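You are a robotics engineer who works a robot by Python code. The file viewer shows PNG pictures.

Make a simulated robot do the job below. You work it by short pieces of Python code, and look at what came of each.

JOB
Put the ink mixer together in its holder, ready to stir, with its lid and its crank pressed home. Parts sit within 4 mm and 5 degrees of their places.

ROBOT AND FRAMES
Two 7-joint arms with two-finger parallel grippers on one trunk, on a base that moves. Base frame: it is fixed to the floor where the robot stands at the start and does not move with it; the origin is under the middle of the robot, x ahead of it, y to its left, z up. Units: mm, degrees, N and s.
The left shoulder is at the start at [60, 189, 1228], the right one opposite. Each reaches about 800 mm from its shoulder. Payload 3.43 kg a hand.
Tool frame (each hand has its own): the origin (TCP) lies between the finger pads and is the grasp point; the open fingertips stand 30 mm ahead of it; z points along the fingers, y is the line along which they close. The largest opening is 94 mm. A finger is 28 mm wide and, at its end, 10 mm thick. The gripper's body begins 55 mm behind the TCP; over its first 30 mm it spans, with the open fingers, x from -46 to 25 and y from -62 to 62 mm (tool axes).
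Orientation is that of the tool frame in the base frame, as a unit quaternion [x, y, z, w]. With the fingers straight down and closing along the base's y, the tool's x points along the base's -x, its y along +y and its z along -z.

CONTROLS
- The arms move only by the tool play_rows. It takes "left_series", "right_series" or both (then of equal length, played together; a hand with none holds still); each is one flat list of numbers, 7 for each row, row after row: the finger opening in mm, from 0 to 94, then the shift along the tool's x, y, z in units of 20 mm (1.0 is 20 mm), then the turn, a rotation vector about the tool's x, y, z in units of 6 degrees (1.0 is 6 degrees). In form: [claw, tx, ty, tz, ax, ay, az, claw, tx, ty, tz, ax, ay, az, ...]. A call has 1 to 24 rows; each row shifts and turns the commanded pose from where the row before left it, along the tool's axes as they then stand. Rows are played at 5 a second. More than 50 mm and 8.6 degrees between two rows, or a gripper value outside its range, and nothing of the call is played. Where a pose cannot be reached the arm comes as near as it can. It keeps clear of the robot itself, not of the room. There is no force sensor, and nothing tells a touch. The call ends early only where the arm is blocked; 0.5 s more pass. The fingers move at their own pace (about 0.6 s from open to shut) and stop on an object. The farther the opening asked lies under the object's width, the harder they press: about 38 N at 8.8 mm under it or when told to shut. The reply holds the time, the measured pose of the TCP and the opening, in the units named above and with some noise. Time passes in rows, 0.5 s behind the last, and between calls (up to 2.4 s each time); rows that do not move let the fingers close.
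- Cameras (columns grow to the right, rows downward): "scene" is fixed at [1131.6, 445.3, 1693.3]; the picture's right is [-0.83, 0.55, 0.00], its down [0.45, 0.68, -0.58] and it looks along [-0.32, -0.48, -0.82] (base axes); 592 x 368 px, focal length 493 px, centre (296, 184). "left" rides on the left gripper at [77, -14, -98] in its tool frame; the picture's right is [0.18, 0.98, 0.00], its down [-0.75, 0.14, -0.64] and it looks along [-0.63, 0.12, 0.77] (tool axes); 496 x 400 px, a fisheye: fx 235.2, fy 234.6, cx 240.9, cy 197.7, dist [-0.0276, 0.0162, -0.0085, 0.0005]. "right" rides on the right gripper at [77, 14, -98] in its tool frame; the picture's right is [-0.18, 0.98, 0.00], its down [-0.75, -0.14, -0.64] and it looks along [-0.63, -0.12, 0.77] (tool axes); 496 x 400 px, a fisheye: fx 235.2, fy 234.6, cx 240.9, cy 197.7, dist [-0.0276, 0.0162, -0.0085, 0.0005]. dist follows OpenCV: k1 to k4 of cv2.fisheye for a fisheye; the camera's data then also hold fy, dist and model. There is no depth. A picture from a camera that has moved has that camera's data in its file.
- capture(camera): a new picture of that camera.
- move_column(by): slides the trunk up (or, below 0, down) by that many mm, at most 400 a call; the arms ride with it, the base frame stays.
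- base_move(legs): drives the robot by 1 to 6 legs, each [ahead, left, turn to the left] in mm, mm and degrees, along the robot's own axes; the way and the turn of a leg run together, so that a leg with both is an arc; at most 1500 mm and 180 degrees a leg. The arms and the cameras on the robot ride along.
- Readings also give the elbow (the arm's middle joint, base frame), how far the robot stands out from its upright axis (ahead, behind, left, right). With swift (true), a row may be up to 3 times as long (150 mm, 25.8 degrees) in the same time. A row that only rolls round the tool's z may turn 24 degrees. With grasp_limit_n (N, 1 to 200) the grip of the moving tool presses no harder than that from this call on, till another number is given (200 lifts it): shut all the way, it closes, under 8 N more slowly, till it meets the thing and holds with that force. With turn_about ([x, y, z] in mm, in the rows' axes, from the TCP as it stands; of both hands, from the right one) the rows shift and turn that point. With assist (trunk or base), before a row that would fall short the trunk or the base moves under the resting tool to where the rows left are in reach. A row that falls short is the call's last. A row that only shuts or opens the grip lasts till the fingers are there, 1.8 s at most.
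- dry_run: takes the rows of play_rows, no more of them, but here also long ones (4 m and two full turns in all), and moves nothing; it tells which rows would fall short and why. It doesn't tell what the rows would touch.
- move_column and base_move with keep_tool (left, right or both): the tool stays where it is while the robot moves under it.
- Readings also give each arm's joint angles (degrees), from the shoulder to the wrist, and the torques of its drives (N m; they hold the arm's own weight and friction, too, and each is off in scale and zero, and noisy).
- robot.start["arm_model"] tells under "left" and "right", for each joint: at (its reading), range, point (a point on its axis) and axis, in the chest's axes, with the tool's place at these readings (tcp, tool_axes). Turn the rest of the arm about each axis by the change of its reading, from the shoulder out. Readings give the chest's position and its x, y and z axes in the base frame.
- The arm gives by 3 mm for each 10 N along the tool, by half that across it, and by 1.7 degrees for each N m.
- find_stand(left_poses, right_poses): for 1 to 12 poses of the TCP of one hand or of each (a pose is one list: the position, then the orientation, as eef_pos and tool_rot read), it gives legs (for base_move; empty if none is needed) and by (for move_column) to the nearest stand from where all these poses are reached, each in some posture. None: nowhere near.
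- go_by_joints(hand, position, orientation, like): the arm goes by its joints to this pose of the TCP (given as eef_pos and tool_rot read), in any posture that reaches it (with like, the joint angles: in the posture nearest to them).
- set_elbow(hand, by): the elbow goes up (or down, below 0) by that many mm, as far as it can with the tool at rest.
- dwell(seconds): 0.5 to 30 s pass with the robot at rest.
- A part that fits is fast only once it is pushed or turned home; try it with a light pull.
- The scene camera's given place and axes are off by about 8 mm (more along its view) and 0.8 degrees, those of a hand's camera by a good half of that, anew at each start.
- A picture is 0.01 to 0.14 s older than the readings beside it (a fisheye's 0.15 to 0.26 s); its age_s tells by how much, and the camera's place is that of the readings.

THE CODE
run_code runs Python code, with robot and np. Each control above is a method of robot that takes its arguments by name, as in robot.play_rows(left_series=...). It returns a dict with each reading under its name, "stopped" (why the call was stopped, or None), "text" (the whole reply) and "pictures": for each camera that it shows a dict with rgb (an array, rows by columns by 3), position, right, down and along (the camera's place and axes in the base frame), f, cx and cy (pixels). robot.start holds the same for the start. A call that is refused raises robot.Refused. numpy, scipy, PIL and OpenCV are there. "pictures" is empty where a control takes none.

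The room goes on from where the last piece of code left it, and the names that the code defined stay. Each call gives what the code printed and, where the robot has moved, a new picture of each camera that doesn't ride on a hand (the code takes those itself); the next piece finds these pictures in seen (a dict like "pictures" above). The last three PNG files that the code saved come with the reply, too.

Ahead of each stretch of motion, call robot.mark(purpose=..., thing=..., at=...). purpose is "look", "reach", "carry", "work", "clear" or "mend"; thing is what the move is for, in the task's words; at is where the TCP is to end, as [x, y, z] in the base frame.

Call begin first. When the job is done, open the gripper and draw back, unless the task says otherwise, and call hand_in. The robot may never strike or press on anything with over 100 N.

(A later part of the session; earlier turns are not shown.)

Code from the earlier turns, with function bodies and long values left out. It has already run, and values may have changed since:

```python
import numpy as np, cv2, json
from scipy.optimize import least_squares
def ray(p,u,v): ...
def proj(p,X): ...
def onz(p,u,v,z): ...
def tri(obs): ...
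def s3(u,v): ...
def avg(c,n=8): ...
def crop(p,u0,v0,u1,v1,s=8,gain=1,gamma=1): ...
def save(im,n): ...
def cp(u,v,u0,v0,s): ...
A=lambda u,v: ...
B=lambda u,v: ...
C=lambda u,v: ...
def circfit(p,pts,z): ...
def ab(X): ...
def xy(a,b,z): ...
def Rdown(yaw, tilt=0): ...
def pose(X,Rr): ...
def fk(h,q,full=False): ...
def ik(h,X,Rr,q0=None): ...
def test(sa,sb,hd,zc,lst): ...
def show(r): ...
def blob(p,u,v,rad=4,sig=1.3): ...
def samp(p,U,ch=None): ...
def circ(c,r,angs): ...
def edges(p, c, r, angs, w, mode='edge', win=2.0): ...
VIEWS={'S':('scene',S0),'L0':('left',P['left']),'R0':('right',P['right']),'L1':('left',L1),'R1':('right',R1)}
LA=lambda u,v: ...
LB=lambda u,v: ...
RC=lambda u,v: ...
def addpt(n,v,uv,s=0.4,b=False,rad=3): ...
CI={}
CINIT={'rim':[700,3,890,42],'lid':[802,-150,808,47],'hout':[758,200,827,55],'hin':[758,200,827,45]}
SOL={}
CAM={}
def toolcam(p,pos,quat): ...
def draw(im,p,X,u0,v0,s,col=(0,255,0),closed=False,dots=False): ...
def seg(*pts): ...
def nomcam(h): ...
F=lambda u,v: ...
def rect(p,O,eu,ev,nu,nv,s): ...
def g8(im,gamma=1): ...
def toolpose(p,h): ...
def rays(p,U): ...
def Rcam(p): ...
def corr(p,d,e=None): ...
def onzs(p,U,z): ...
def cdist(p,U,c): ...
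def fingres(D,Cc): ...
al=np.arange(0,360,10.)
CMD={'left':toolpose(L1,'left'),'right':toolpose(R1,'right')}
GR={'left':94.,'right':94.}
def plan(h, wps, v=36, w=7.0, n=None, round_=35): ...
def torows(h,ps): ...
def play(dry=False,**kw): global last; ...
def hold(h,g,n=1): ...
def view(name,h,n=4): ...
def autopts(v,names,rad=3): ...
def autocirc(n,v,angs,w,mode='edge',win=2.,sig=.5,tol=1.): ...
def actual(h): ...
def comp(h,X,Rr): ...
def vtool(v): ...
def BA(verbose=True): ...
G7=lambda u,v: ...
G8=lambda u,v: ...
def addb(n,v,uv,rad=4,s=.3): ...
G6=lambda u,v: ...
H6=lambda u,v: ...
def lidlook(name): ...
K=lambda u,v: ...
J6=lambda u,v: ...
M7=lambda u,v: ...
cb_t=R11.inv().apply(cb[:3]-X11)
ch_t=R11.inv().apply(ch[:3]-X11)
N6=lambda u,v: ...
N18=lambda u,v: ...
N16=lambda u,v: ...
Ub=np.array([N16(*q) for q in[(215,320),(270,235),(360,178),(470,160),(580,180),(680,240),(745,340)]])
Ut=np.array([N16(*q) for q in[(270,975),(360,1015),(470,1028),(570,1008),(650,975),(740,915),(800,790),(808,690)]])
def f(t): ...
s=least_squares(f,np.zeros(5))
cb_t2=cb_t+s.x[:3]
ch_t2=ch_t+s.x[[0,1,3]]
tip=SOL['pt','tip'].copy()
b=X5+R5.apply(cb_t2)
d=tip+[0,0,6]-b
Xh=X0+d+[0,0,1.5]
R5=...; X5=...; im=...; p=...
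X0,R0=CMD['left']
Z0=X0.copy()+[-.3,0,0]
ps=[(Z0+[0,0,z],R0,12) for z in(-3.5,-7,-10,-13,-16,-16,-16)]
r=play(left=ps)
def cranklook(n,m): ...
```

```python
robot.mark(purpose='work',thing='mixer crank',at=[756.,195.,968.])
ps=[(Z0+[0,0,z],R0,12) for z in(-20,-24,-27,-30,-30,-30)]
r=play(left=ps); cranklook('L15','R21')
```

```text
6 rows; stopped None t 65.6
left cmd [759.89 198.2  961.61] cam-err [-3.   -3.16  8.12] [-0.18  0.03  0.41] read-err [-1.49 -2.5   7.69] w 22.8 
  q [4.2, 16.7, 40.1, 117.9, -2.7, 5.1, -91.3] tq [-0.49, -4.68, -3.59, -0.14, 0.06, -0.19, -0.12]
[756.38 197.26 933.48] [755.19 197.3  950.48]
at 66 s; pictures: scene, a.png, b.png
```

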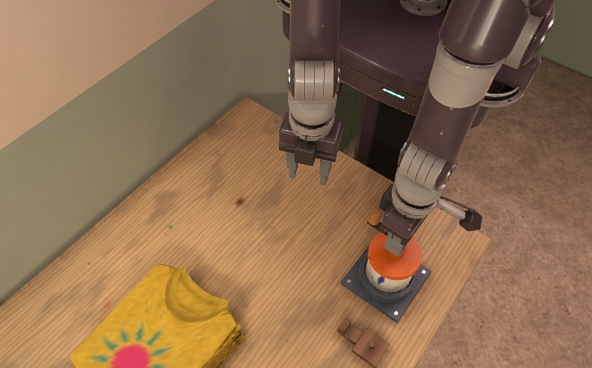

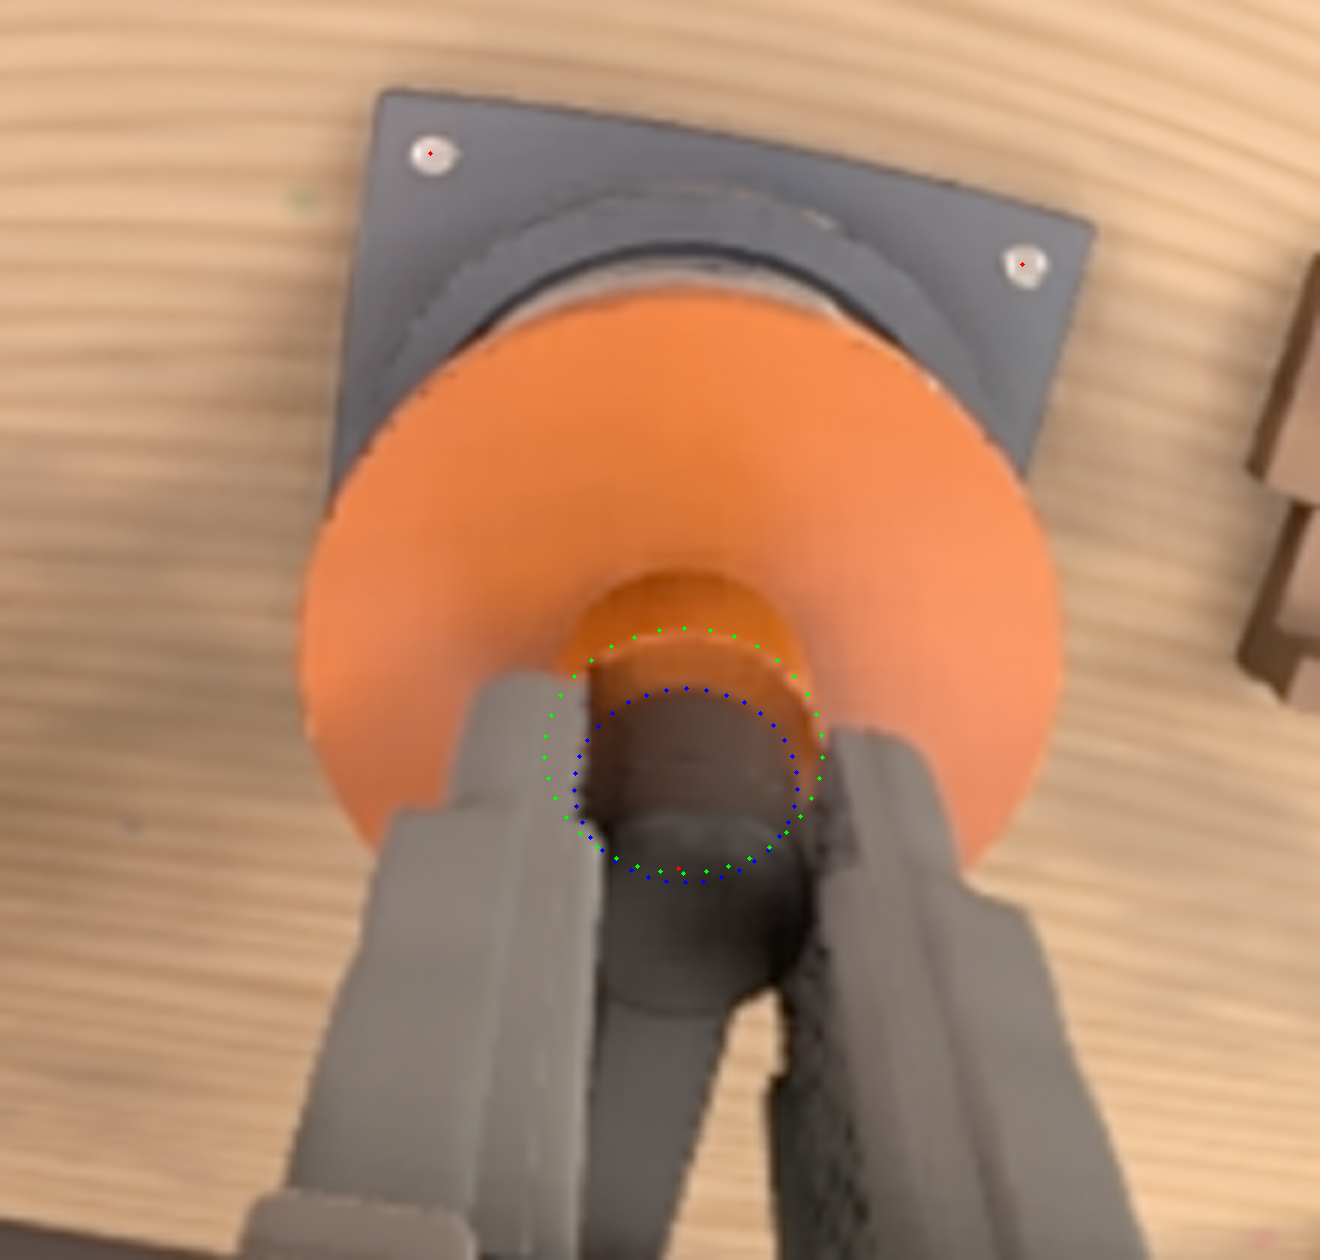

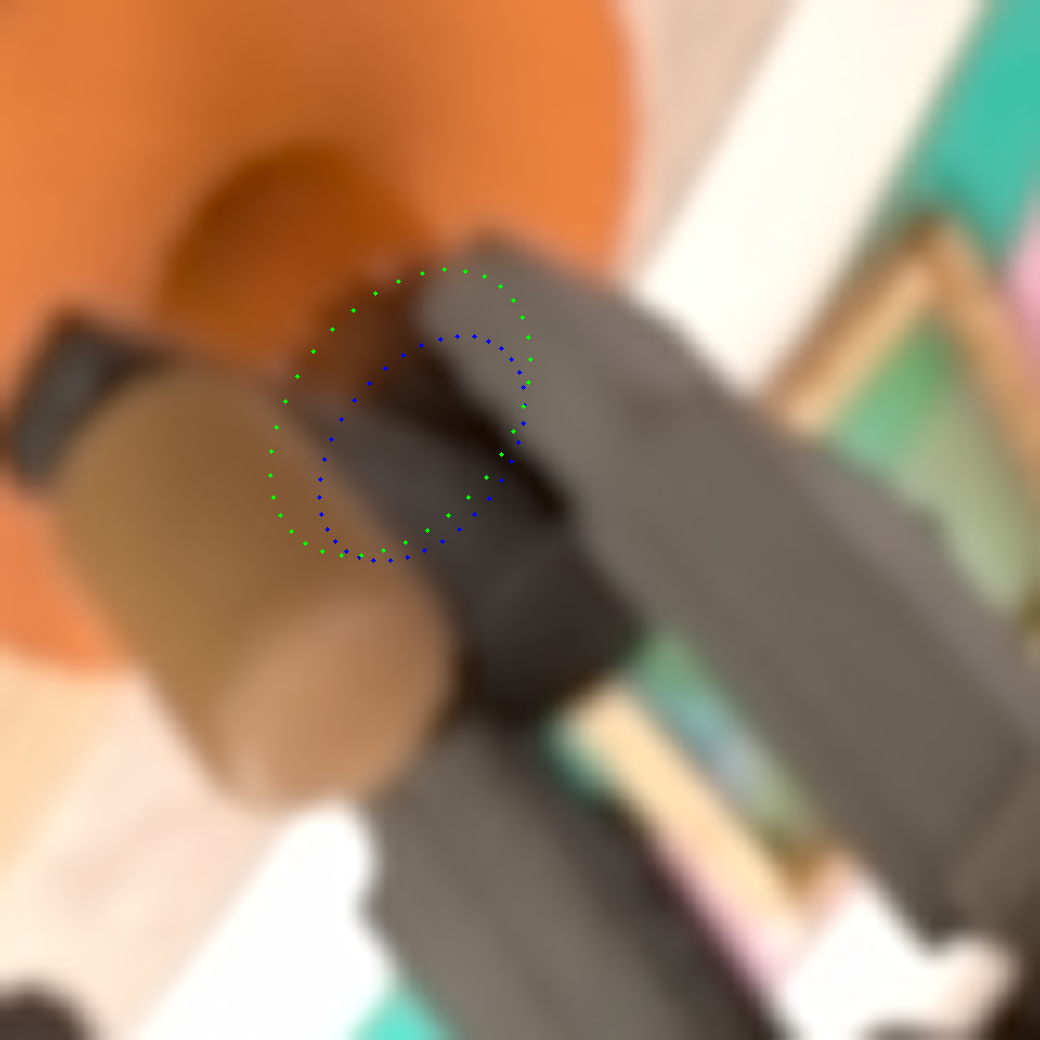

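```python
ps=[(Z0+[0,0,z],R0,12) for z in(-33,-36,-38,-38)]
r=play(left=ps); cranklook('L16','R22')
```

```text
4 rows; stopped None t 66.5
left cmd [759.89 198.2  953.61] cam-err [-1.99 -4.1  10.31] [-0.03  0.06  0.38] read-err [-1.69 -2.5  10.69] w 22.8 
  q [4.1, 17.3, 41.1, 116.9, -4.3, 4.4, -89.6] tq [-0.45, -2.69, -2.97, -0.11, 0.03, -0.43, -0.12]
[757.38 196.41 927.68] [755.19 197.3  950.48]
at 67 s; pictures: scene, a.png, b.png
```

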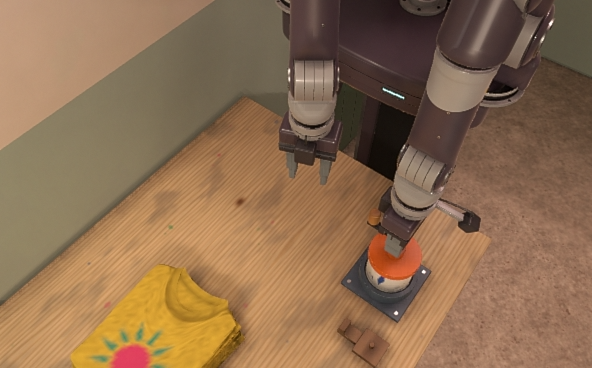

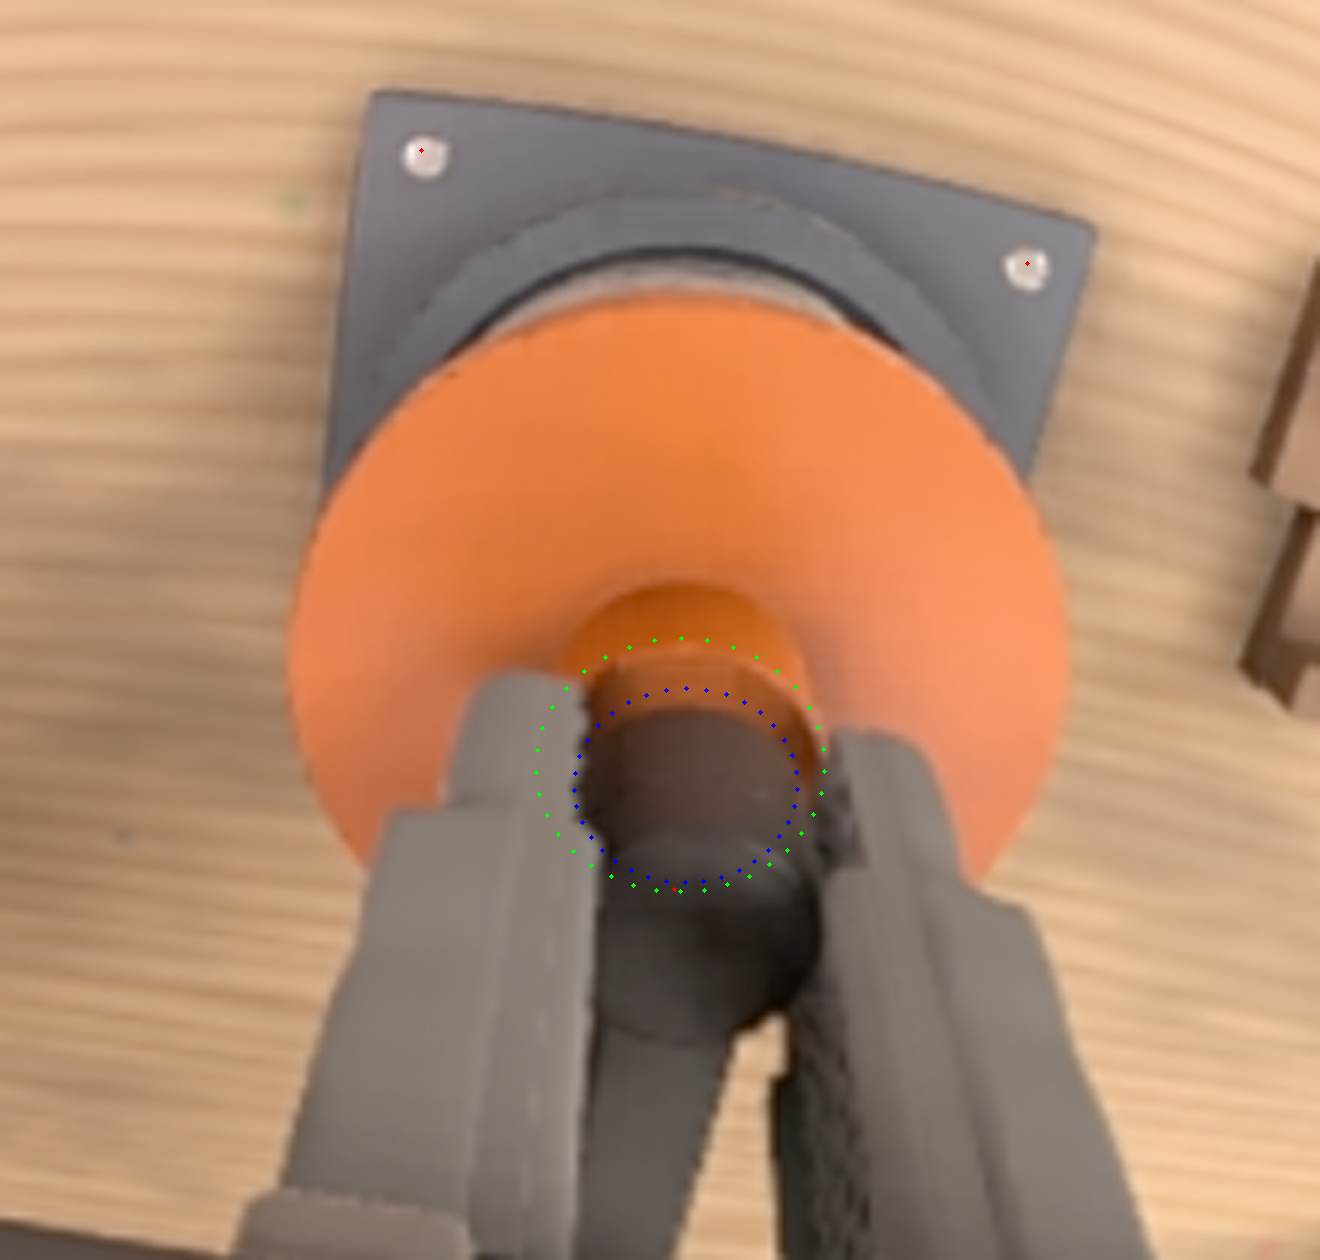

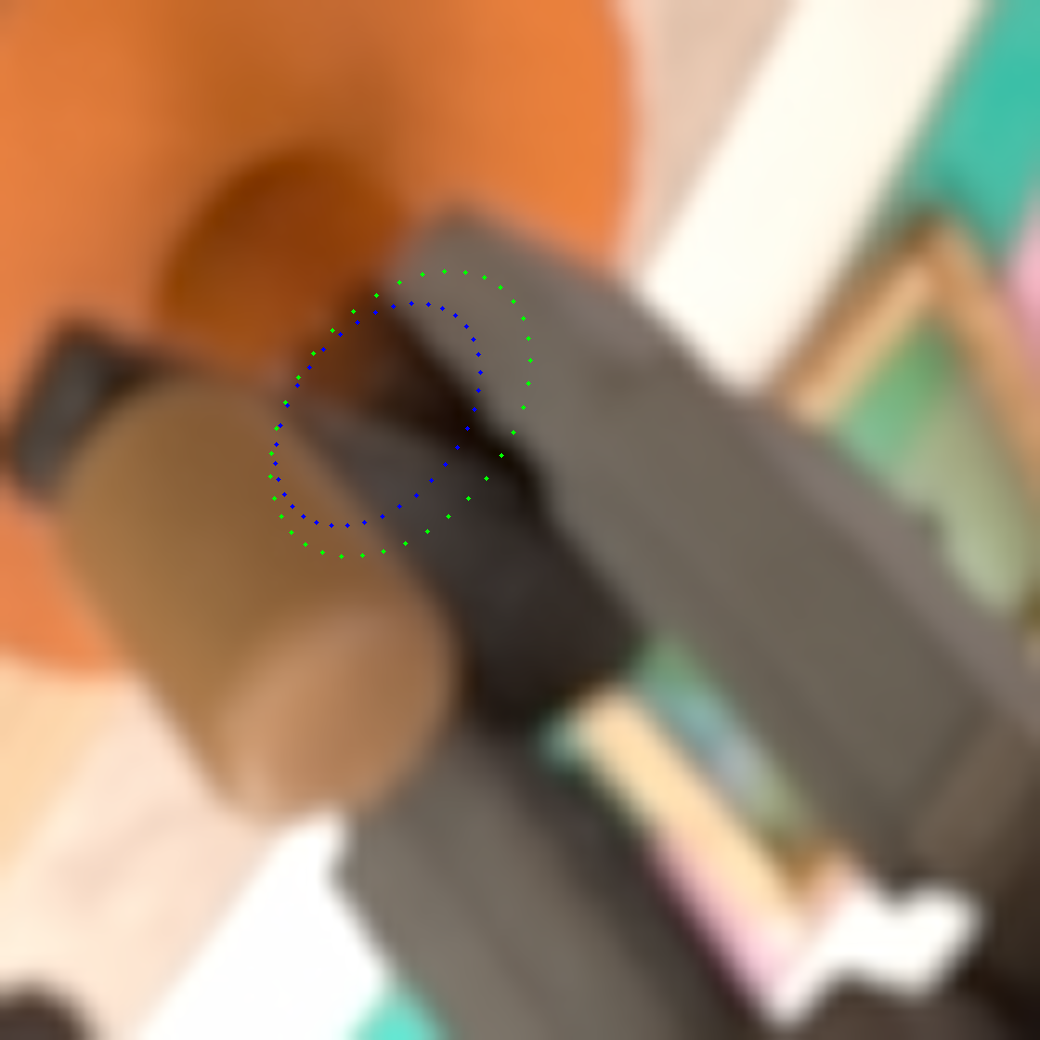

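```python
cb_t2=cb_t2+[0,0,-5.6]; ch_t2=ch_t2+[0,0,-5.6]
ps=[(Z0+[0,0,z],R0,12) for z in(-32,-26,-18,-9,-3,-3,-3)]
r=play(left=ps); cranklook('L17','R23')
save(np.hstack([crop(CAM['R19'],390,140,450,205,13,gamma=.7),crop(CAM['R23'],390,140,450,205,13,gamma=.7)]),'c.png')
```

```text
7 rows; stopped None t 68.2
left cmd [759.89 198.2  988.61] cam-err [-3.4  -3.28  2.68] [-0.16  0.2   0.31] read-err [-2.39 -1.2   2.99] w 22.8 
  q [4.2, 12.9, 37.8, 120.5, -1.6, 8.5, -92.4] tq [-0.07, -8.27, -6.82, -1.44, 0.0, 0.01, -0.1]
[755.87 197.13 960.64] [755.19 197.3  950.48]
at 68 s; pictures: scene, a.png, b.png, c.png
```

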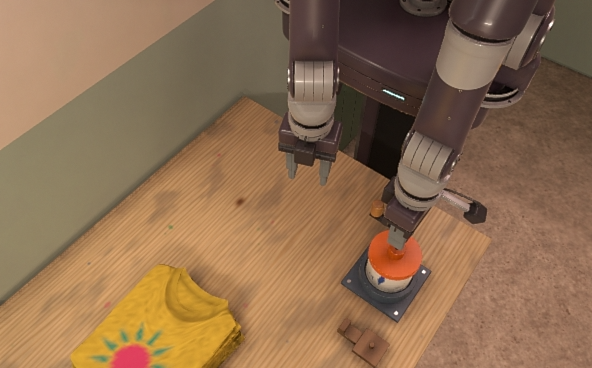

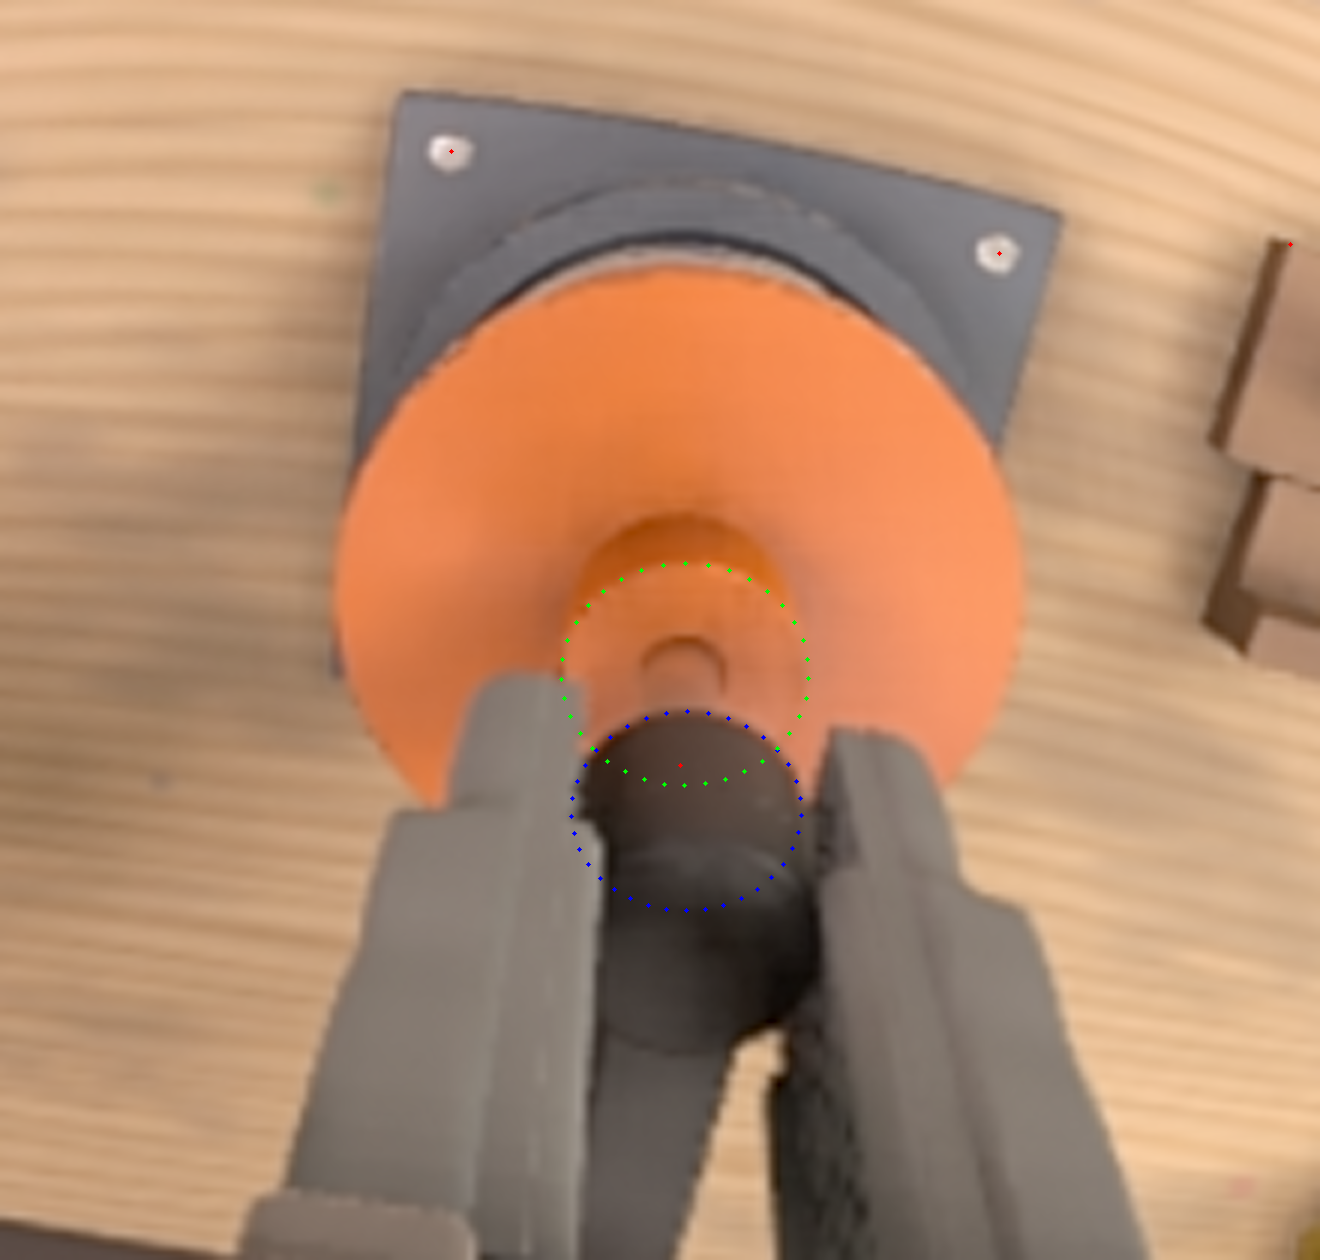

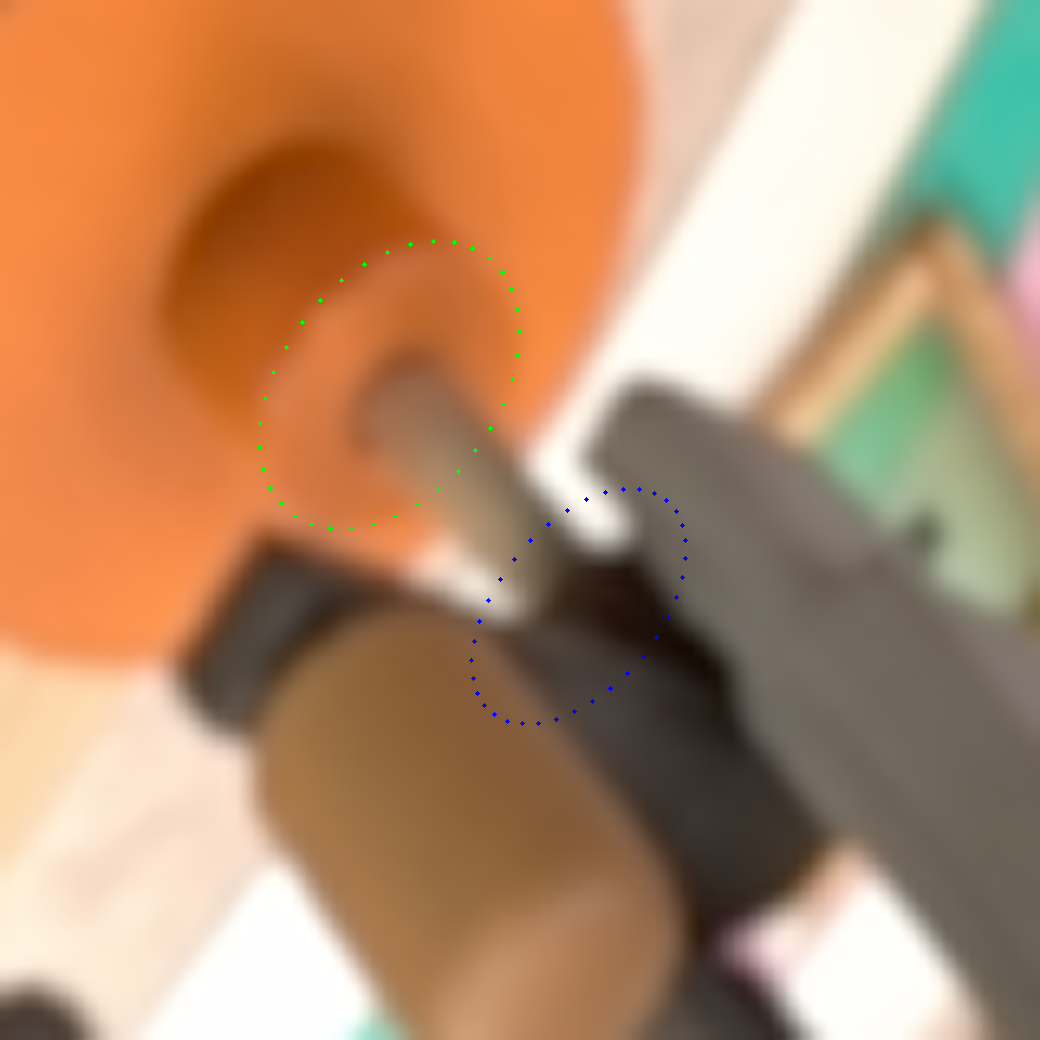

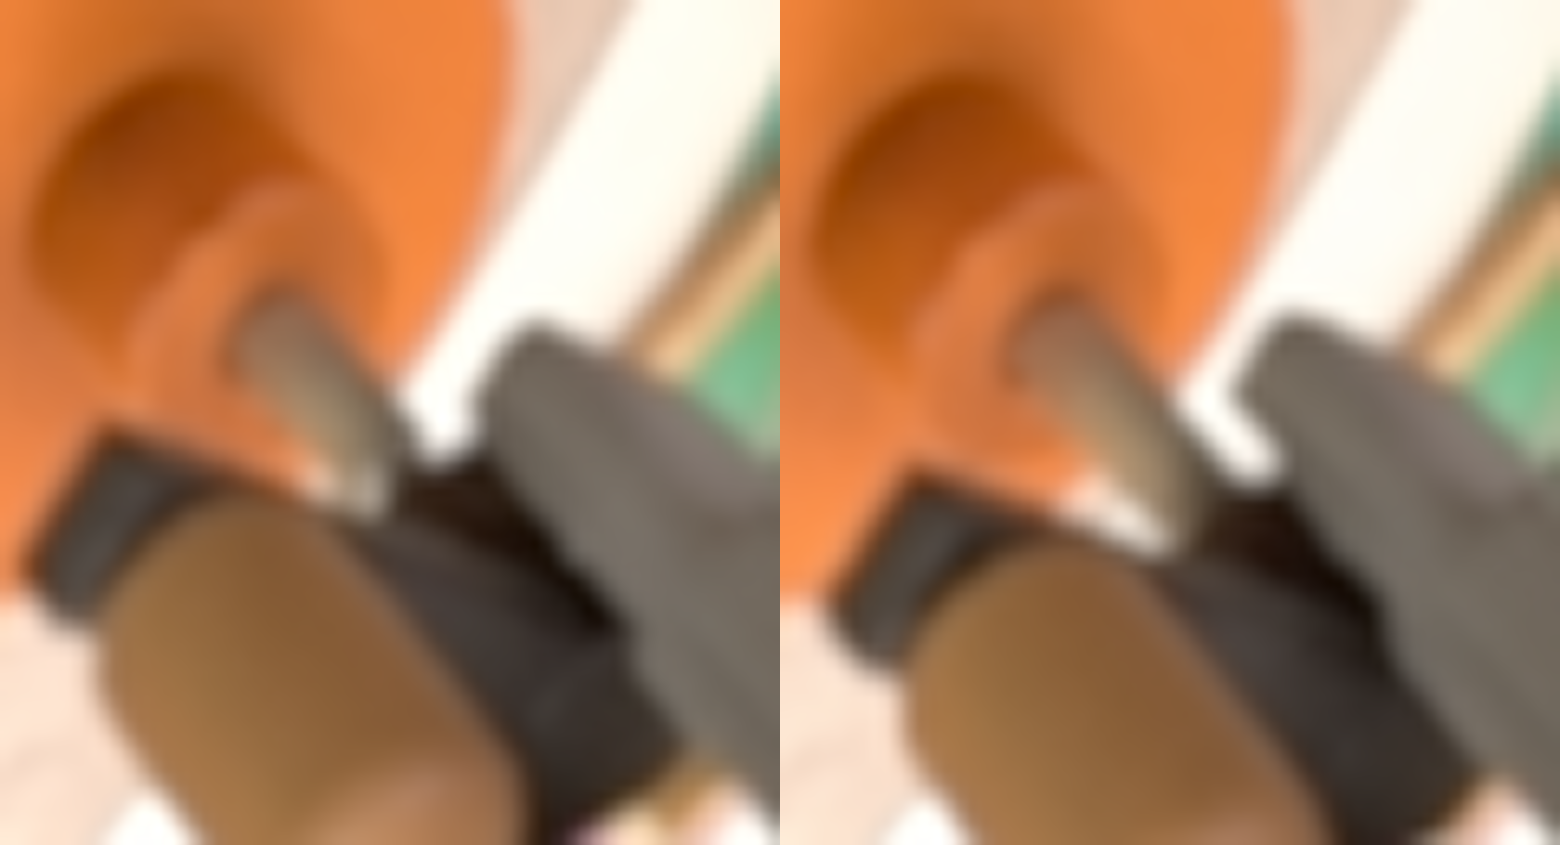

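```python
ps=[(Z0+[-.3,.3,z],R0,12) for z in(-10,-20,-27,-31,-32.5)]
r=play(left=ps)
X0,R0=CMD['left']; Xp=xy(200,-10,1085)
robot.mark(purpose='clear',thing='mixer crank',at=list(map(float,Xp)))
pl=[(X0+[0,0,2],R0,40),(X0+[0,0,3],R0,56)]
sv=CMD['left']; CMD['left']=pl[-1][:2]; GR['left']=56
pl+=plan('left',[(X0+[0,0,85],R0,70),(Xp,R0,94)],v=36,round_=35); CMD['left']=sv; pl+=[pl[-1]]*3
r=play(dry=True,left=pl)
if 'every row' in r['text']:
    r=play(left=pl)
    p=view('L18','left',10); save(crop(p,150,100,330,260,8,gamma=.8),'a.png')
    q=view('R24','right',10); save(crop(q,305,55,465,225,8,gamma=.8),'b.png')
    S5=avg('scene',12); VIEWS['S5']=('scene',S5); CAM['S5']=corr(S5,SOL['cam','scene']); save(crop(S5,335,195,440,325,10,gamma=.85),'c.png')
```

```text
5 rows; stopped None t 69.3
left cmd [759.59 198.5  959.11] cam-err [-3.25 -3.91  4.7 ] [-0.15  0.02  0.26] read-err [-3.29 -1.9   4.49] w 22.8 
  q [4.4, 17.4, 40.6, 117.8, -2.4, 3.8, -91.8] tq [0.61, -6.73, -4.96, -0.06, -0.24, 0.29, 0.02]
13 rows: every row is in reach
13 rows; stopped None t 72.8
left cmd [ 705.98  328.24 1085.  ] cam-err [-1.97 -3.09  0.08] [-0.18  0.1   0.27] read-err [ 0.82 -1.74  1.3 ] w 91.9 
  q [32.4, 5.5, 25.4, 118.3, -0.2, 30.5, -122.0] tq [-0.51, -7.24, -7.48, -3.24, 0.0, 0.12, -0.08]
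at 73 s; pictures: scene, a.png, b.png, c.png
```

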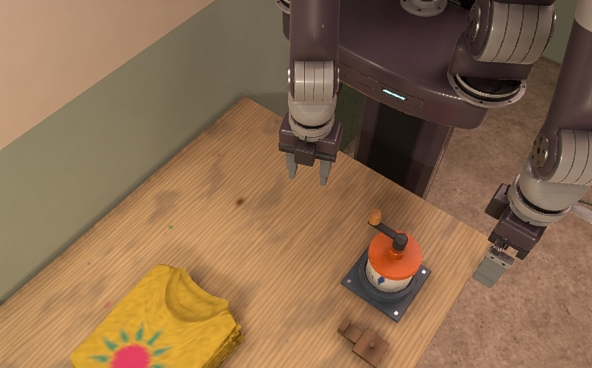

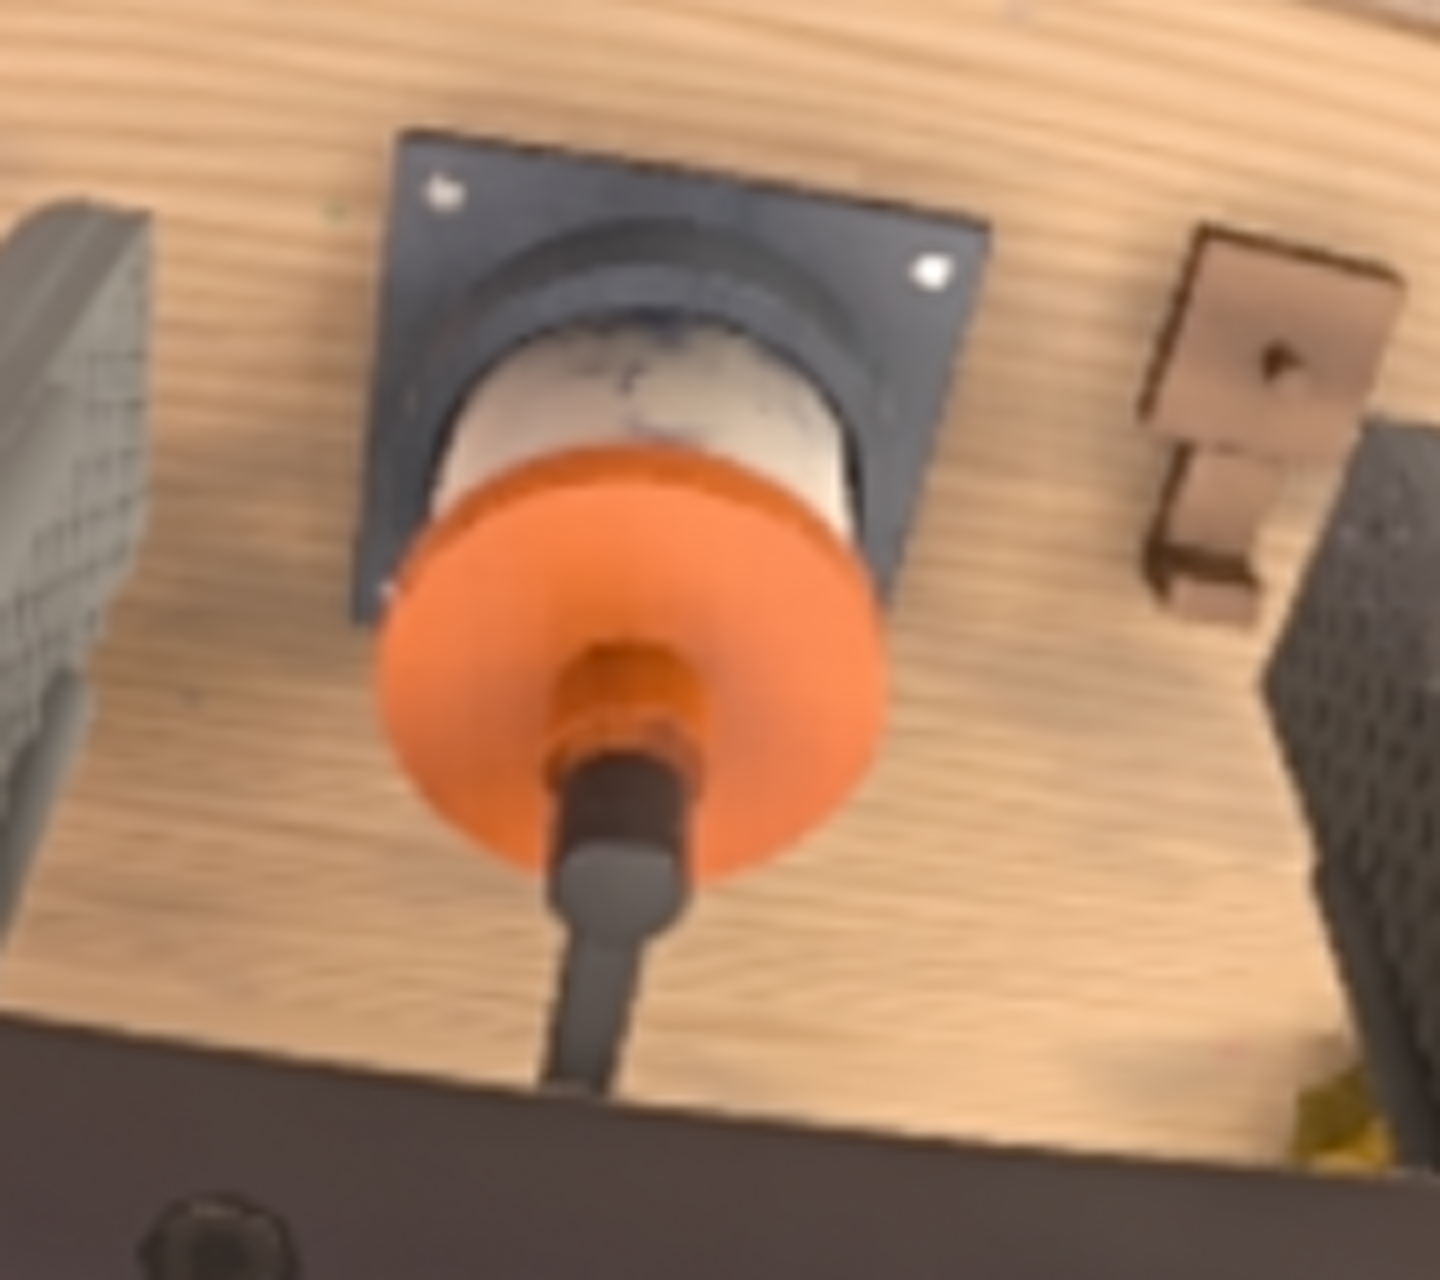

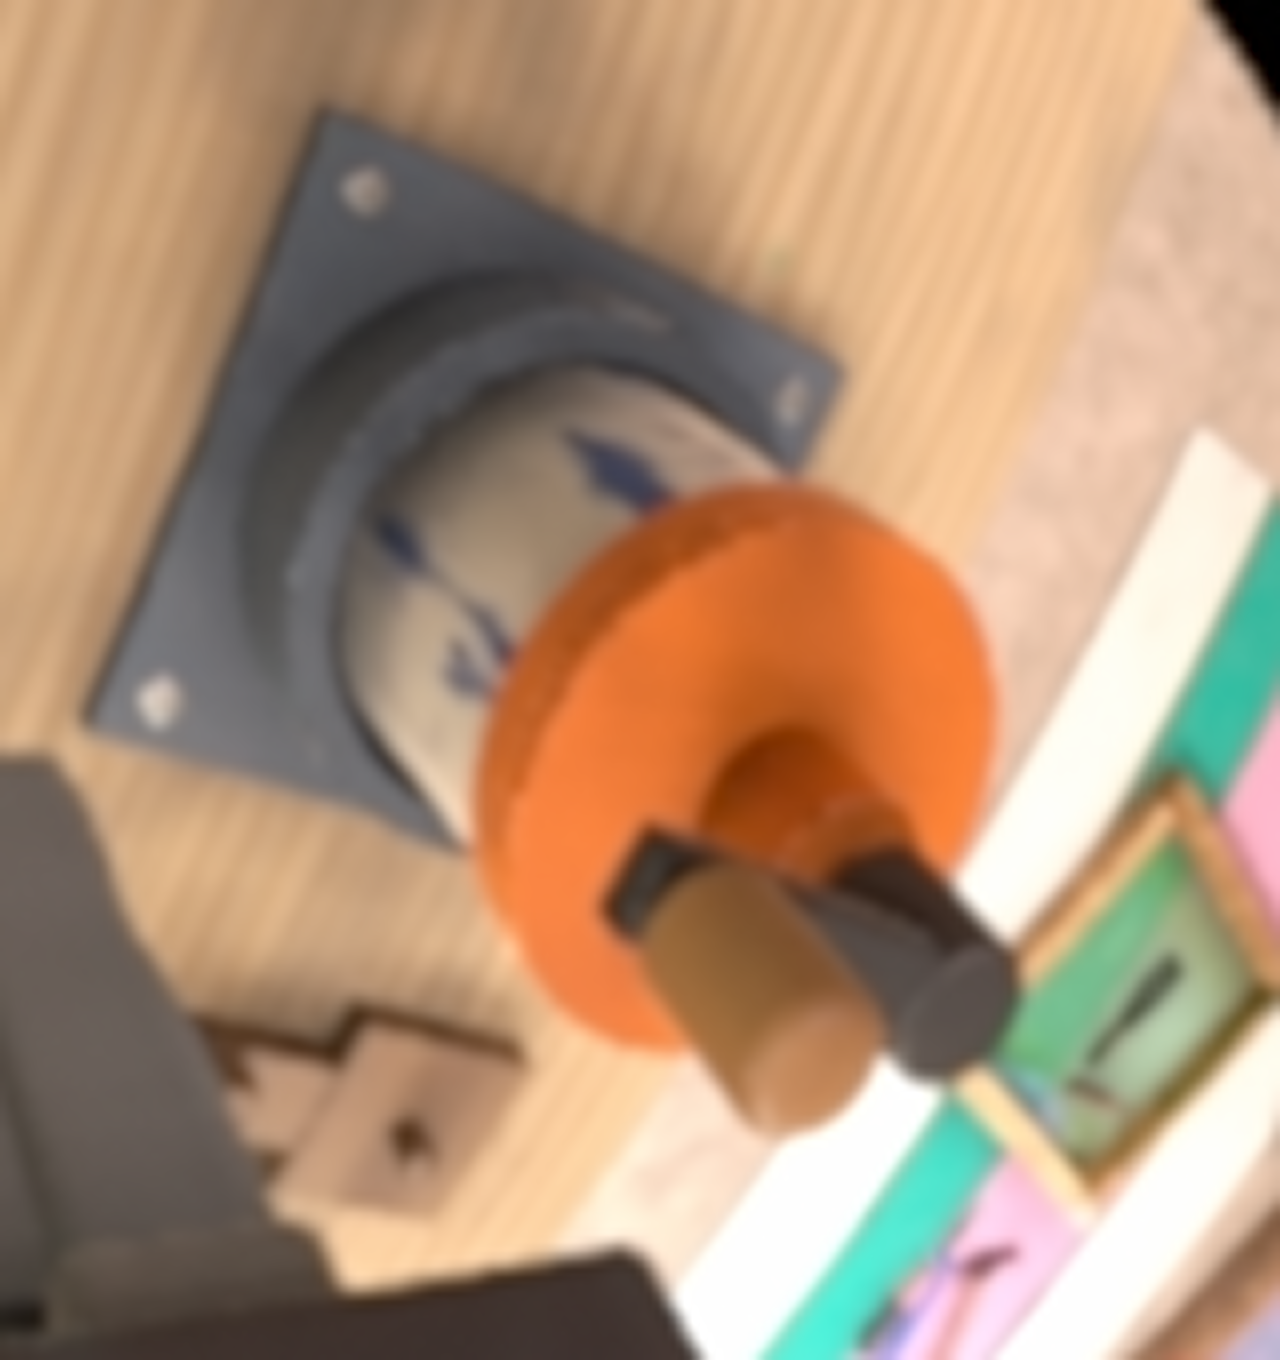

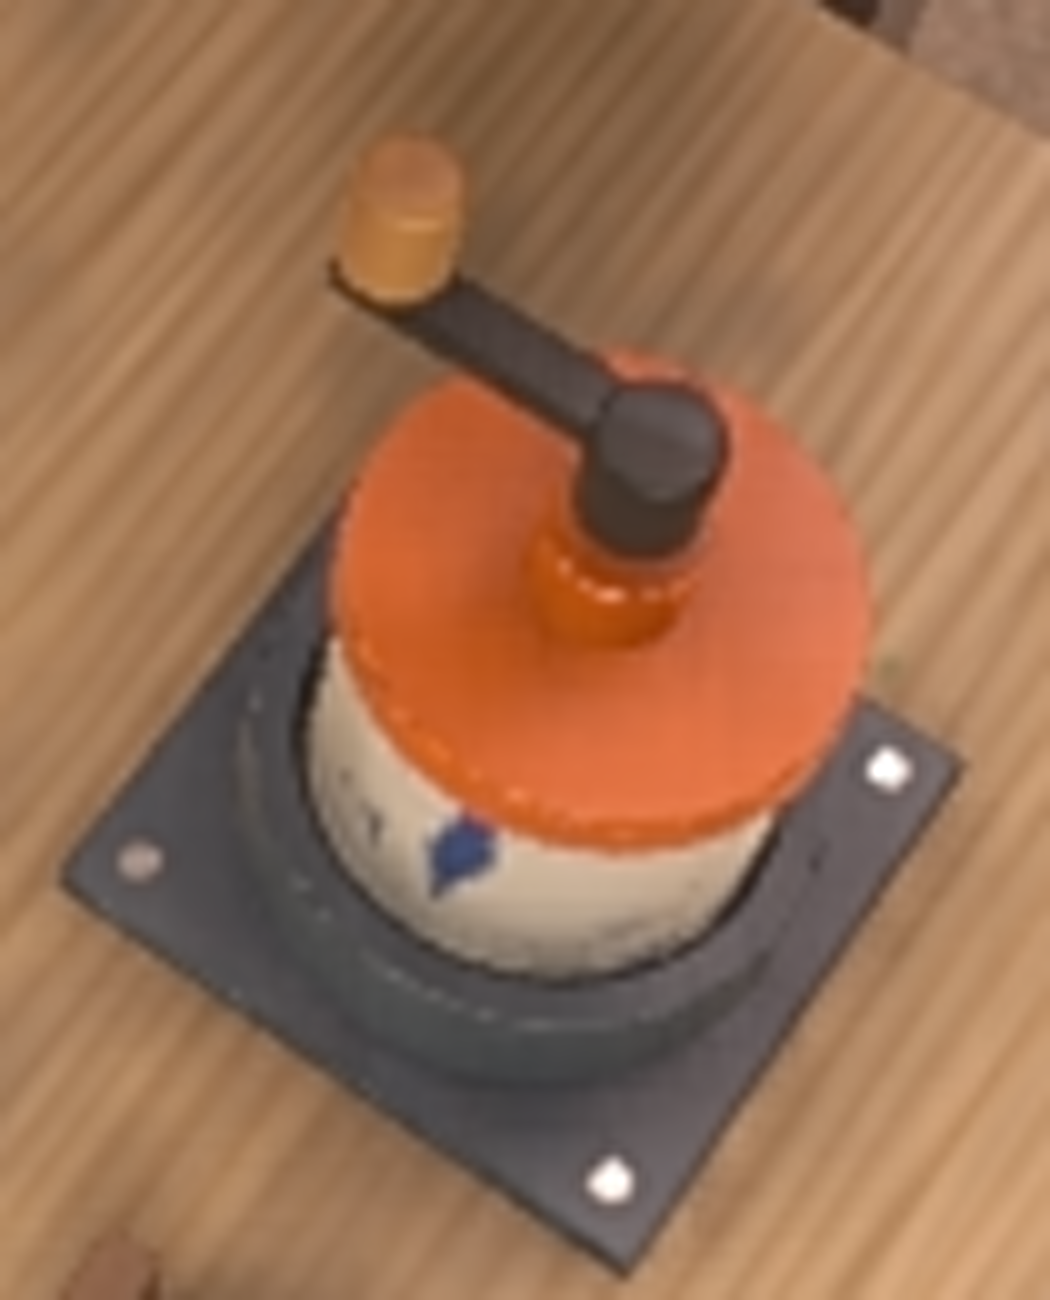

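```python
a8=lambda u,v:cp(u,v,150,100,8); b8=lambda u,v:cp(u,v,305,55,8); c10=lambda u,v:cp(u,v,335,195,10)
for n,uv in(('s2',(443,190)),('s3',(931,270))): addpt(n,'L18',a8(*uv),.4)
for n,uv in(('s1',(365,190)),('s2',(792,400)),('s4',(159,700))): addpt(n,'R24',b8(*uv),.4)
addpt('hubF','L18',a8(618,890),.4); addpt('hubF','R24',b8(958,1015),.4); addpt('hubF','S5',c10(660,440),.4)
addpt('knobF','R24',b8(820,1068),.6); addpt('knobF','S5',c10(410,178),.5)
CI['lidF']={'L18':(np.array([a8(*q) for q in[(376,680),(430,810),(520,870),(740,872),(840,800),(888,680),(640,480),(480,520),(800,540)]]),.4),'S5':(np.array([c10(*q) for q in[(333,570),(400,420),(760,410),(870,600),(630,823),(450,750),(800,745)]]),.4),'R24':(np.array([b8(*q) for q in[(997,720),(940,570),(650,1050),(540,990),(600,655),(700,555),(520,810)]]),.5)}; CINIT['lidF']=[756,198,906,47.1]
BA(['hubF','knobF','lidF','hout','hub','knob'])
print('knob over hub, now and on its rest',SOL['pt','knobF'][2]-SOL['pt','hubF'][2],SOL['pt','knob'][2]-SOL['pt','hub'][2])
```

```text
('pt', 'hub') [867.07 290.18 833.33] [0.48 0.47 1.73]
('pt', 'knob') [885.29 238.5  862.02] [0.6  0.8  1.83]
('pt', 'hubF') [755.37 199.14 958.25] [0.52 0.54 1.62]
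('pt', 'knobF') [772.94 146.82 987.37] [0.63 0.82 1.72]
('ci', 'hout') [756.59 198.44 833.91  54.94] [0.41 0.35 1.59 0.14]
('ci', 'lidF') [755.87 198.25 907.07  46.7 ] [0.46 0.4  1.61 0.17]
bad [('s1/L2', 3.3), ('s2/L1', 2.4), ('s2/L3', 2.6), ('hub/L3', 3.5), ('lidF/S5', 2.9)]
knob over hub, now and on its rest 29.126243543992928 28.68591016914104
at 73 s; pictures: none, as the robot has not moved
```

Request:
hand_in()

```text
Handed in.
```

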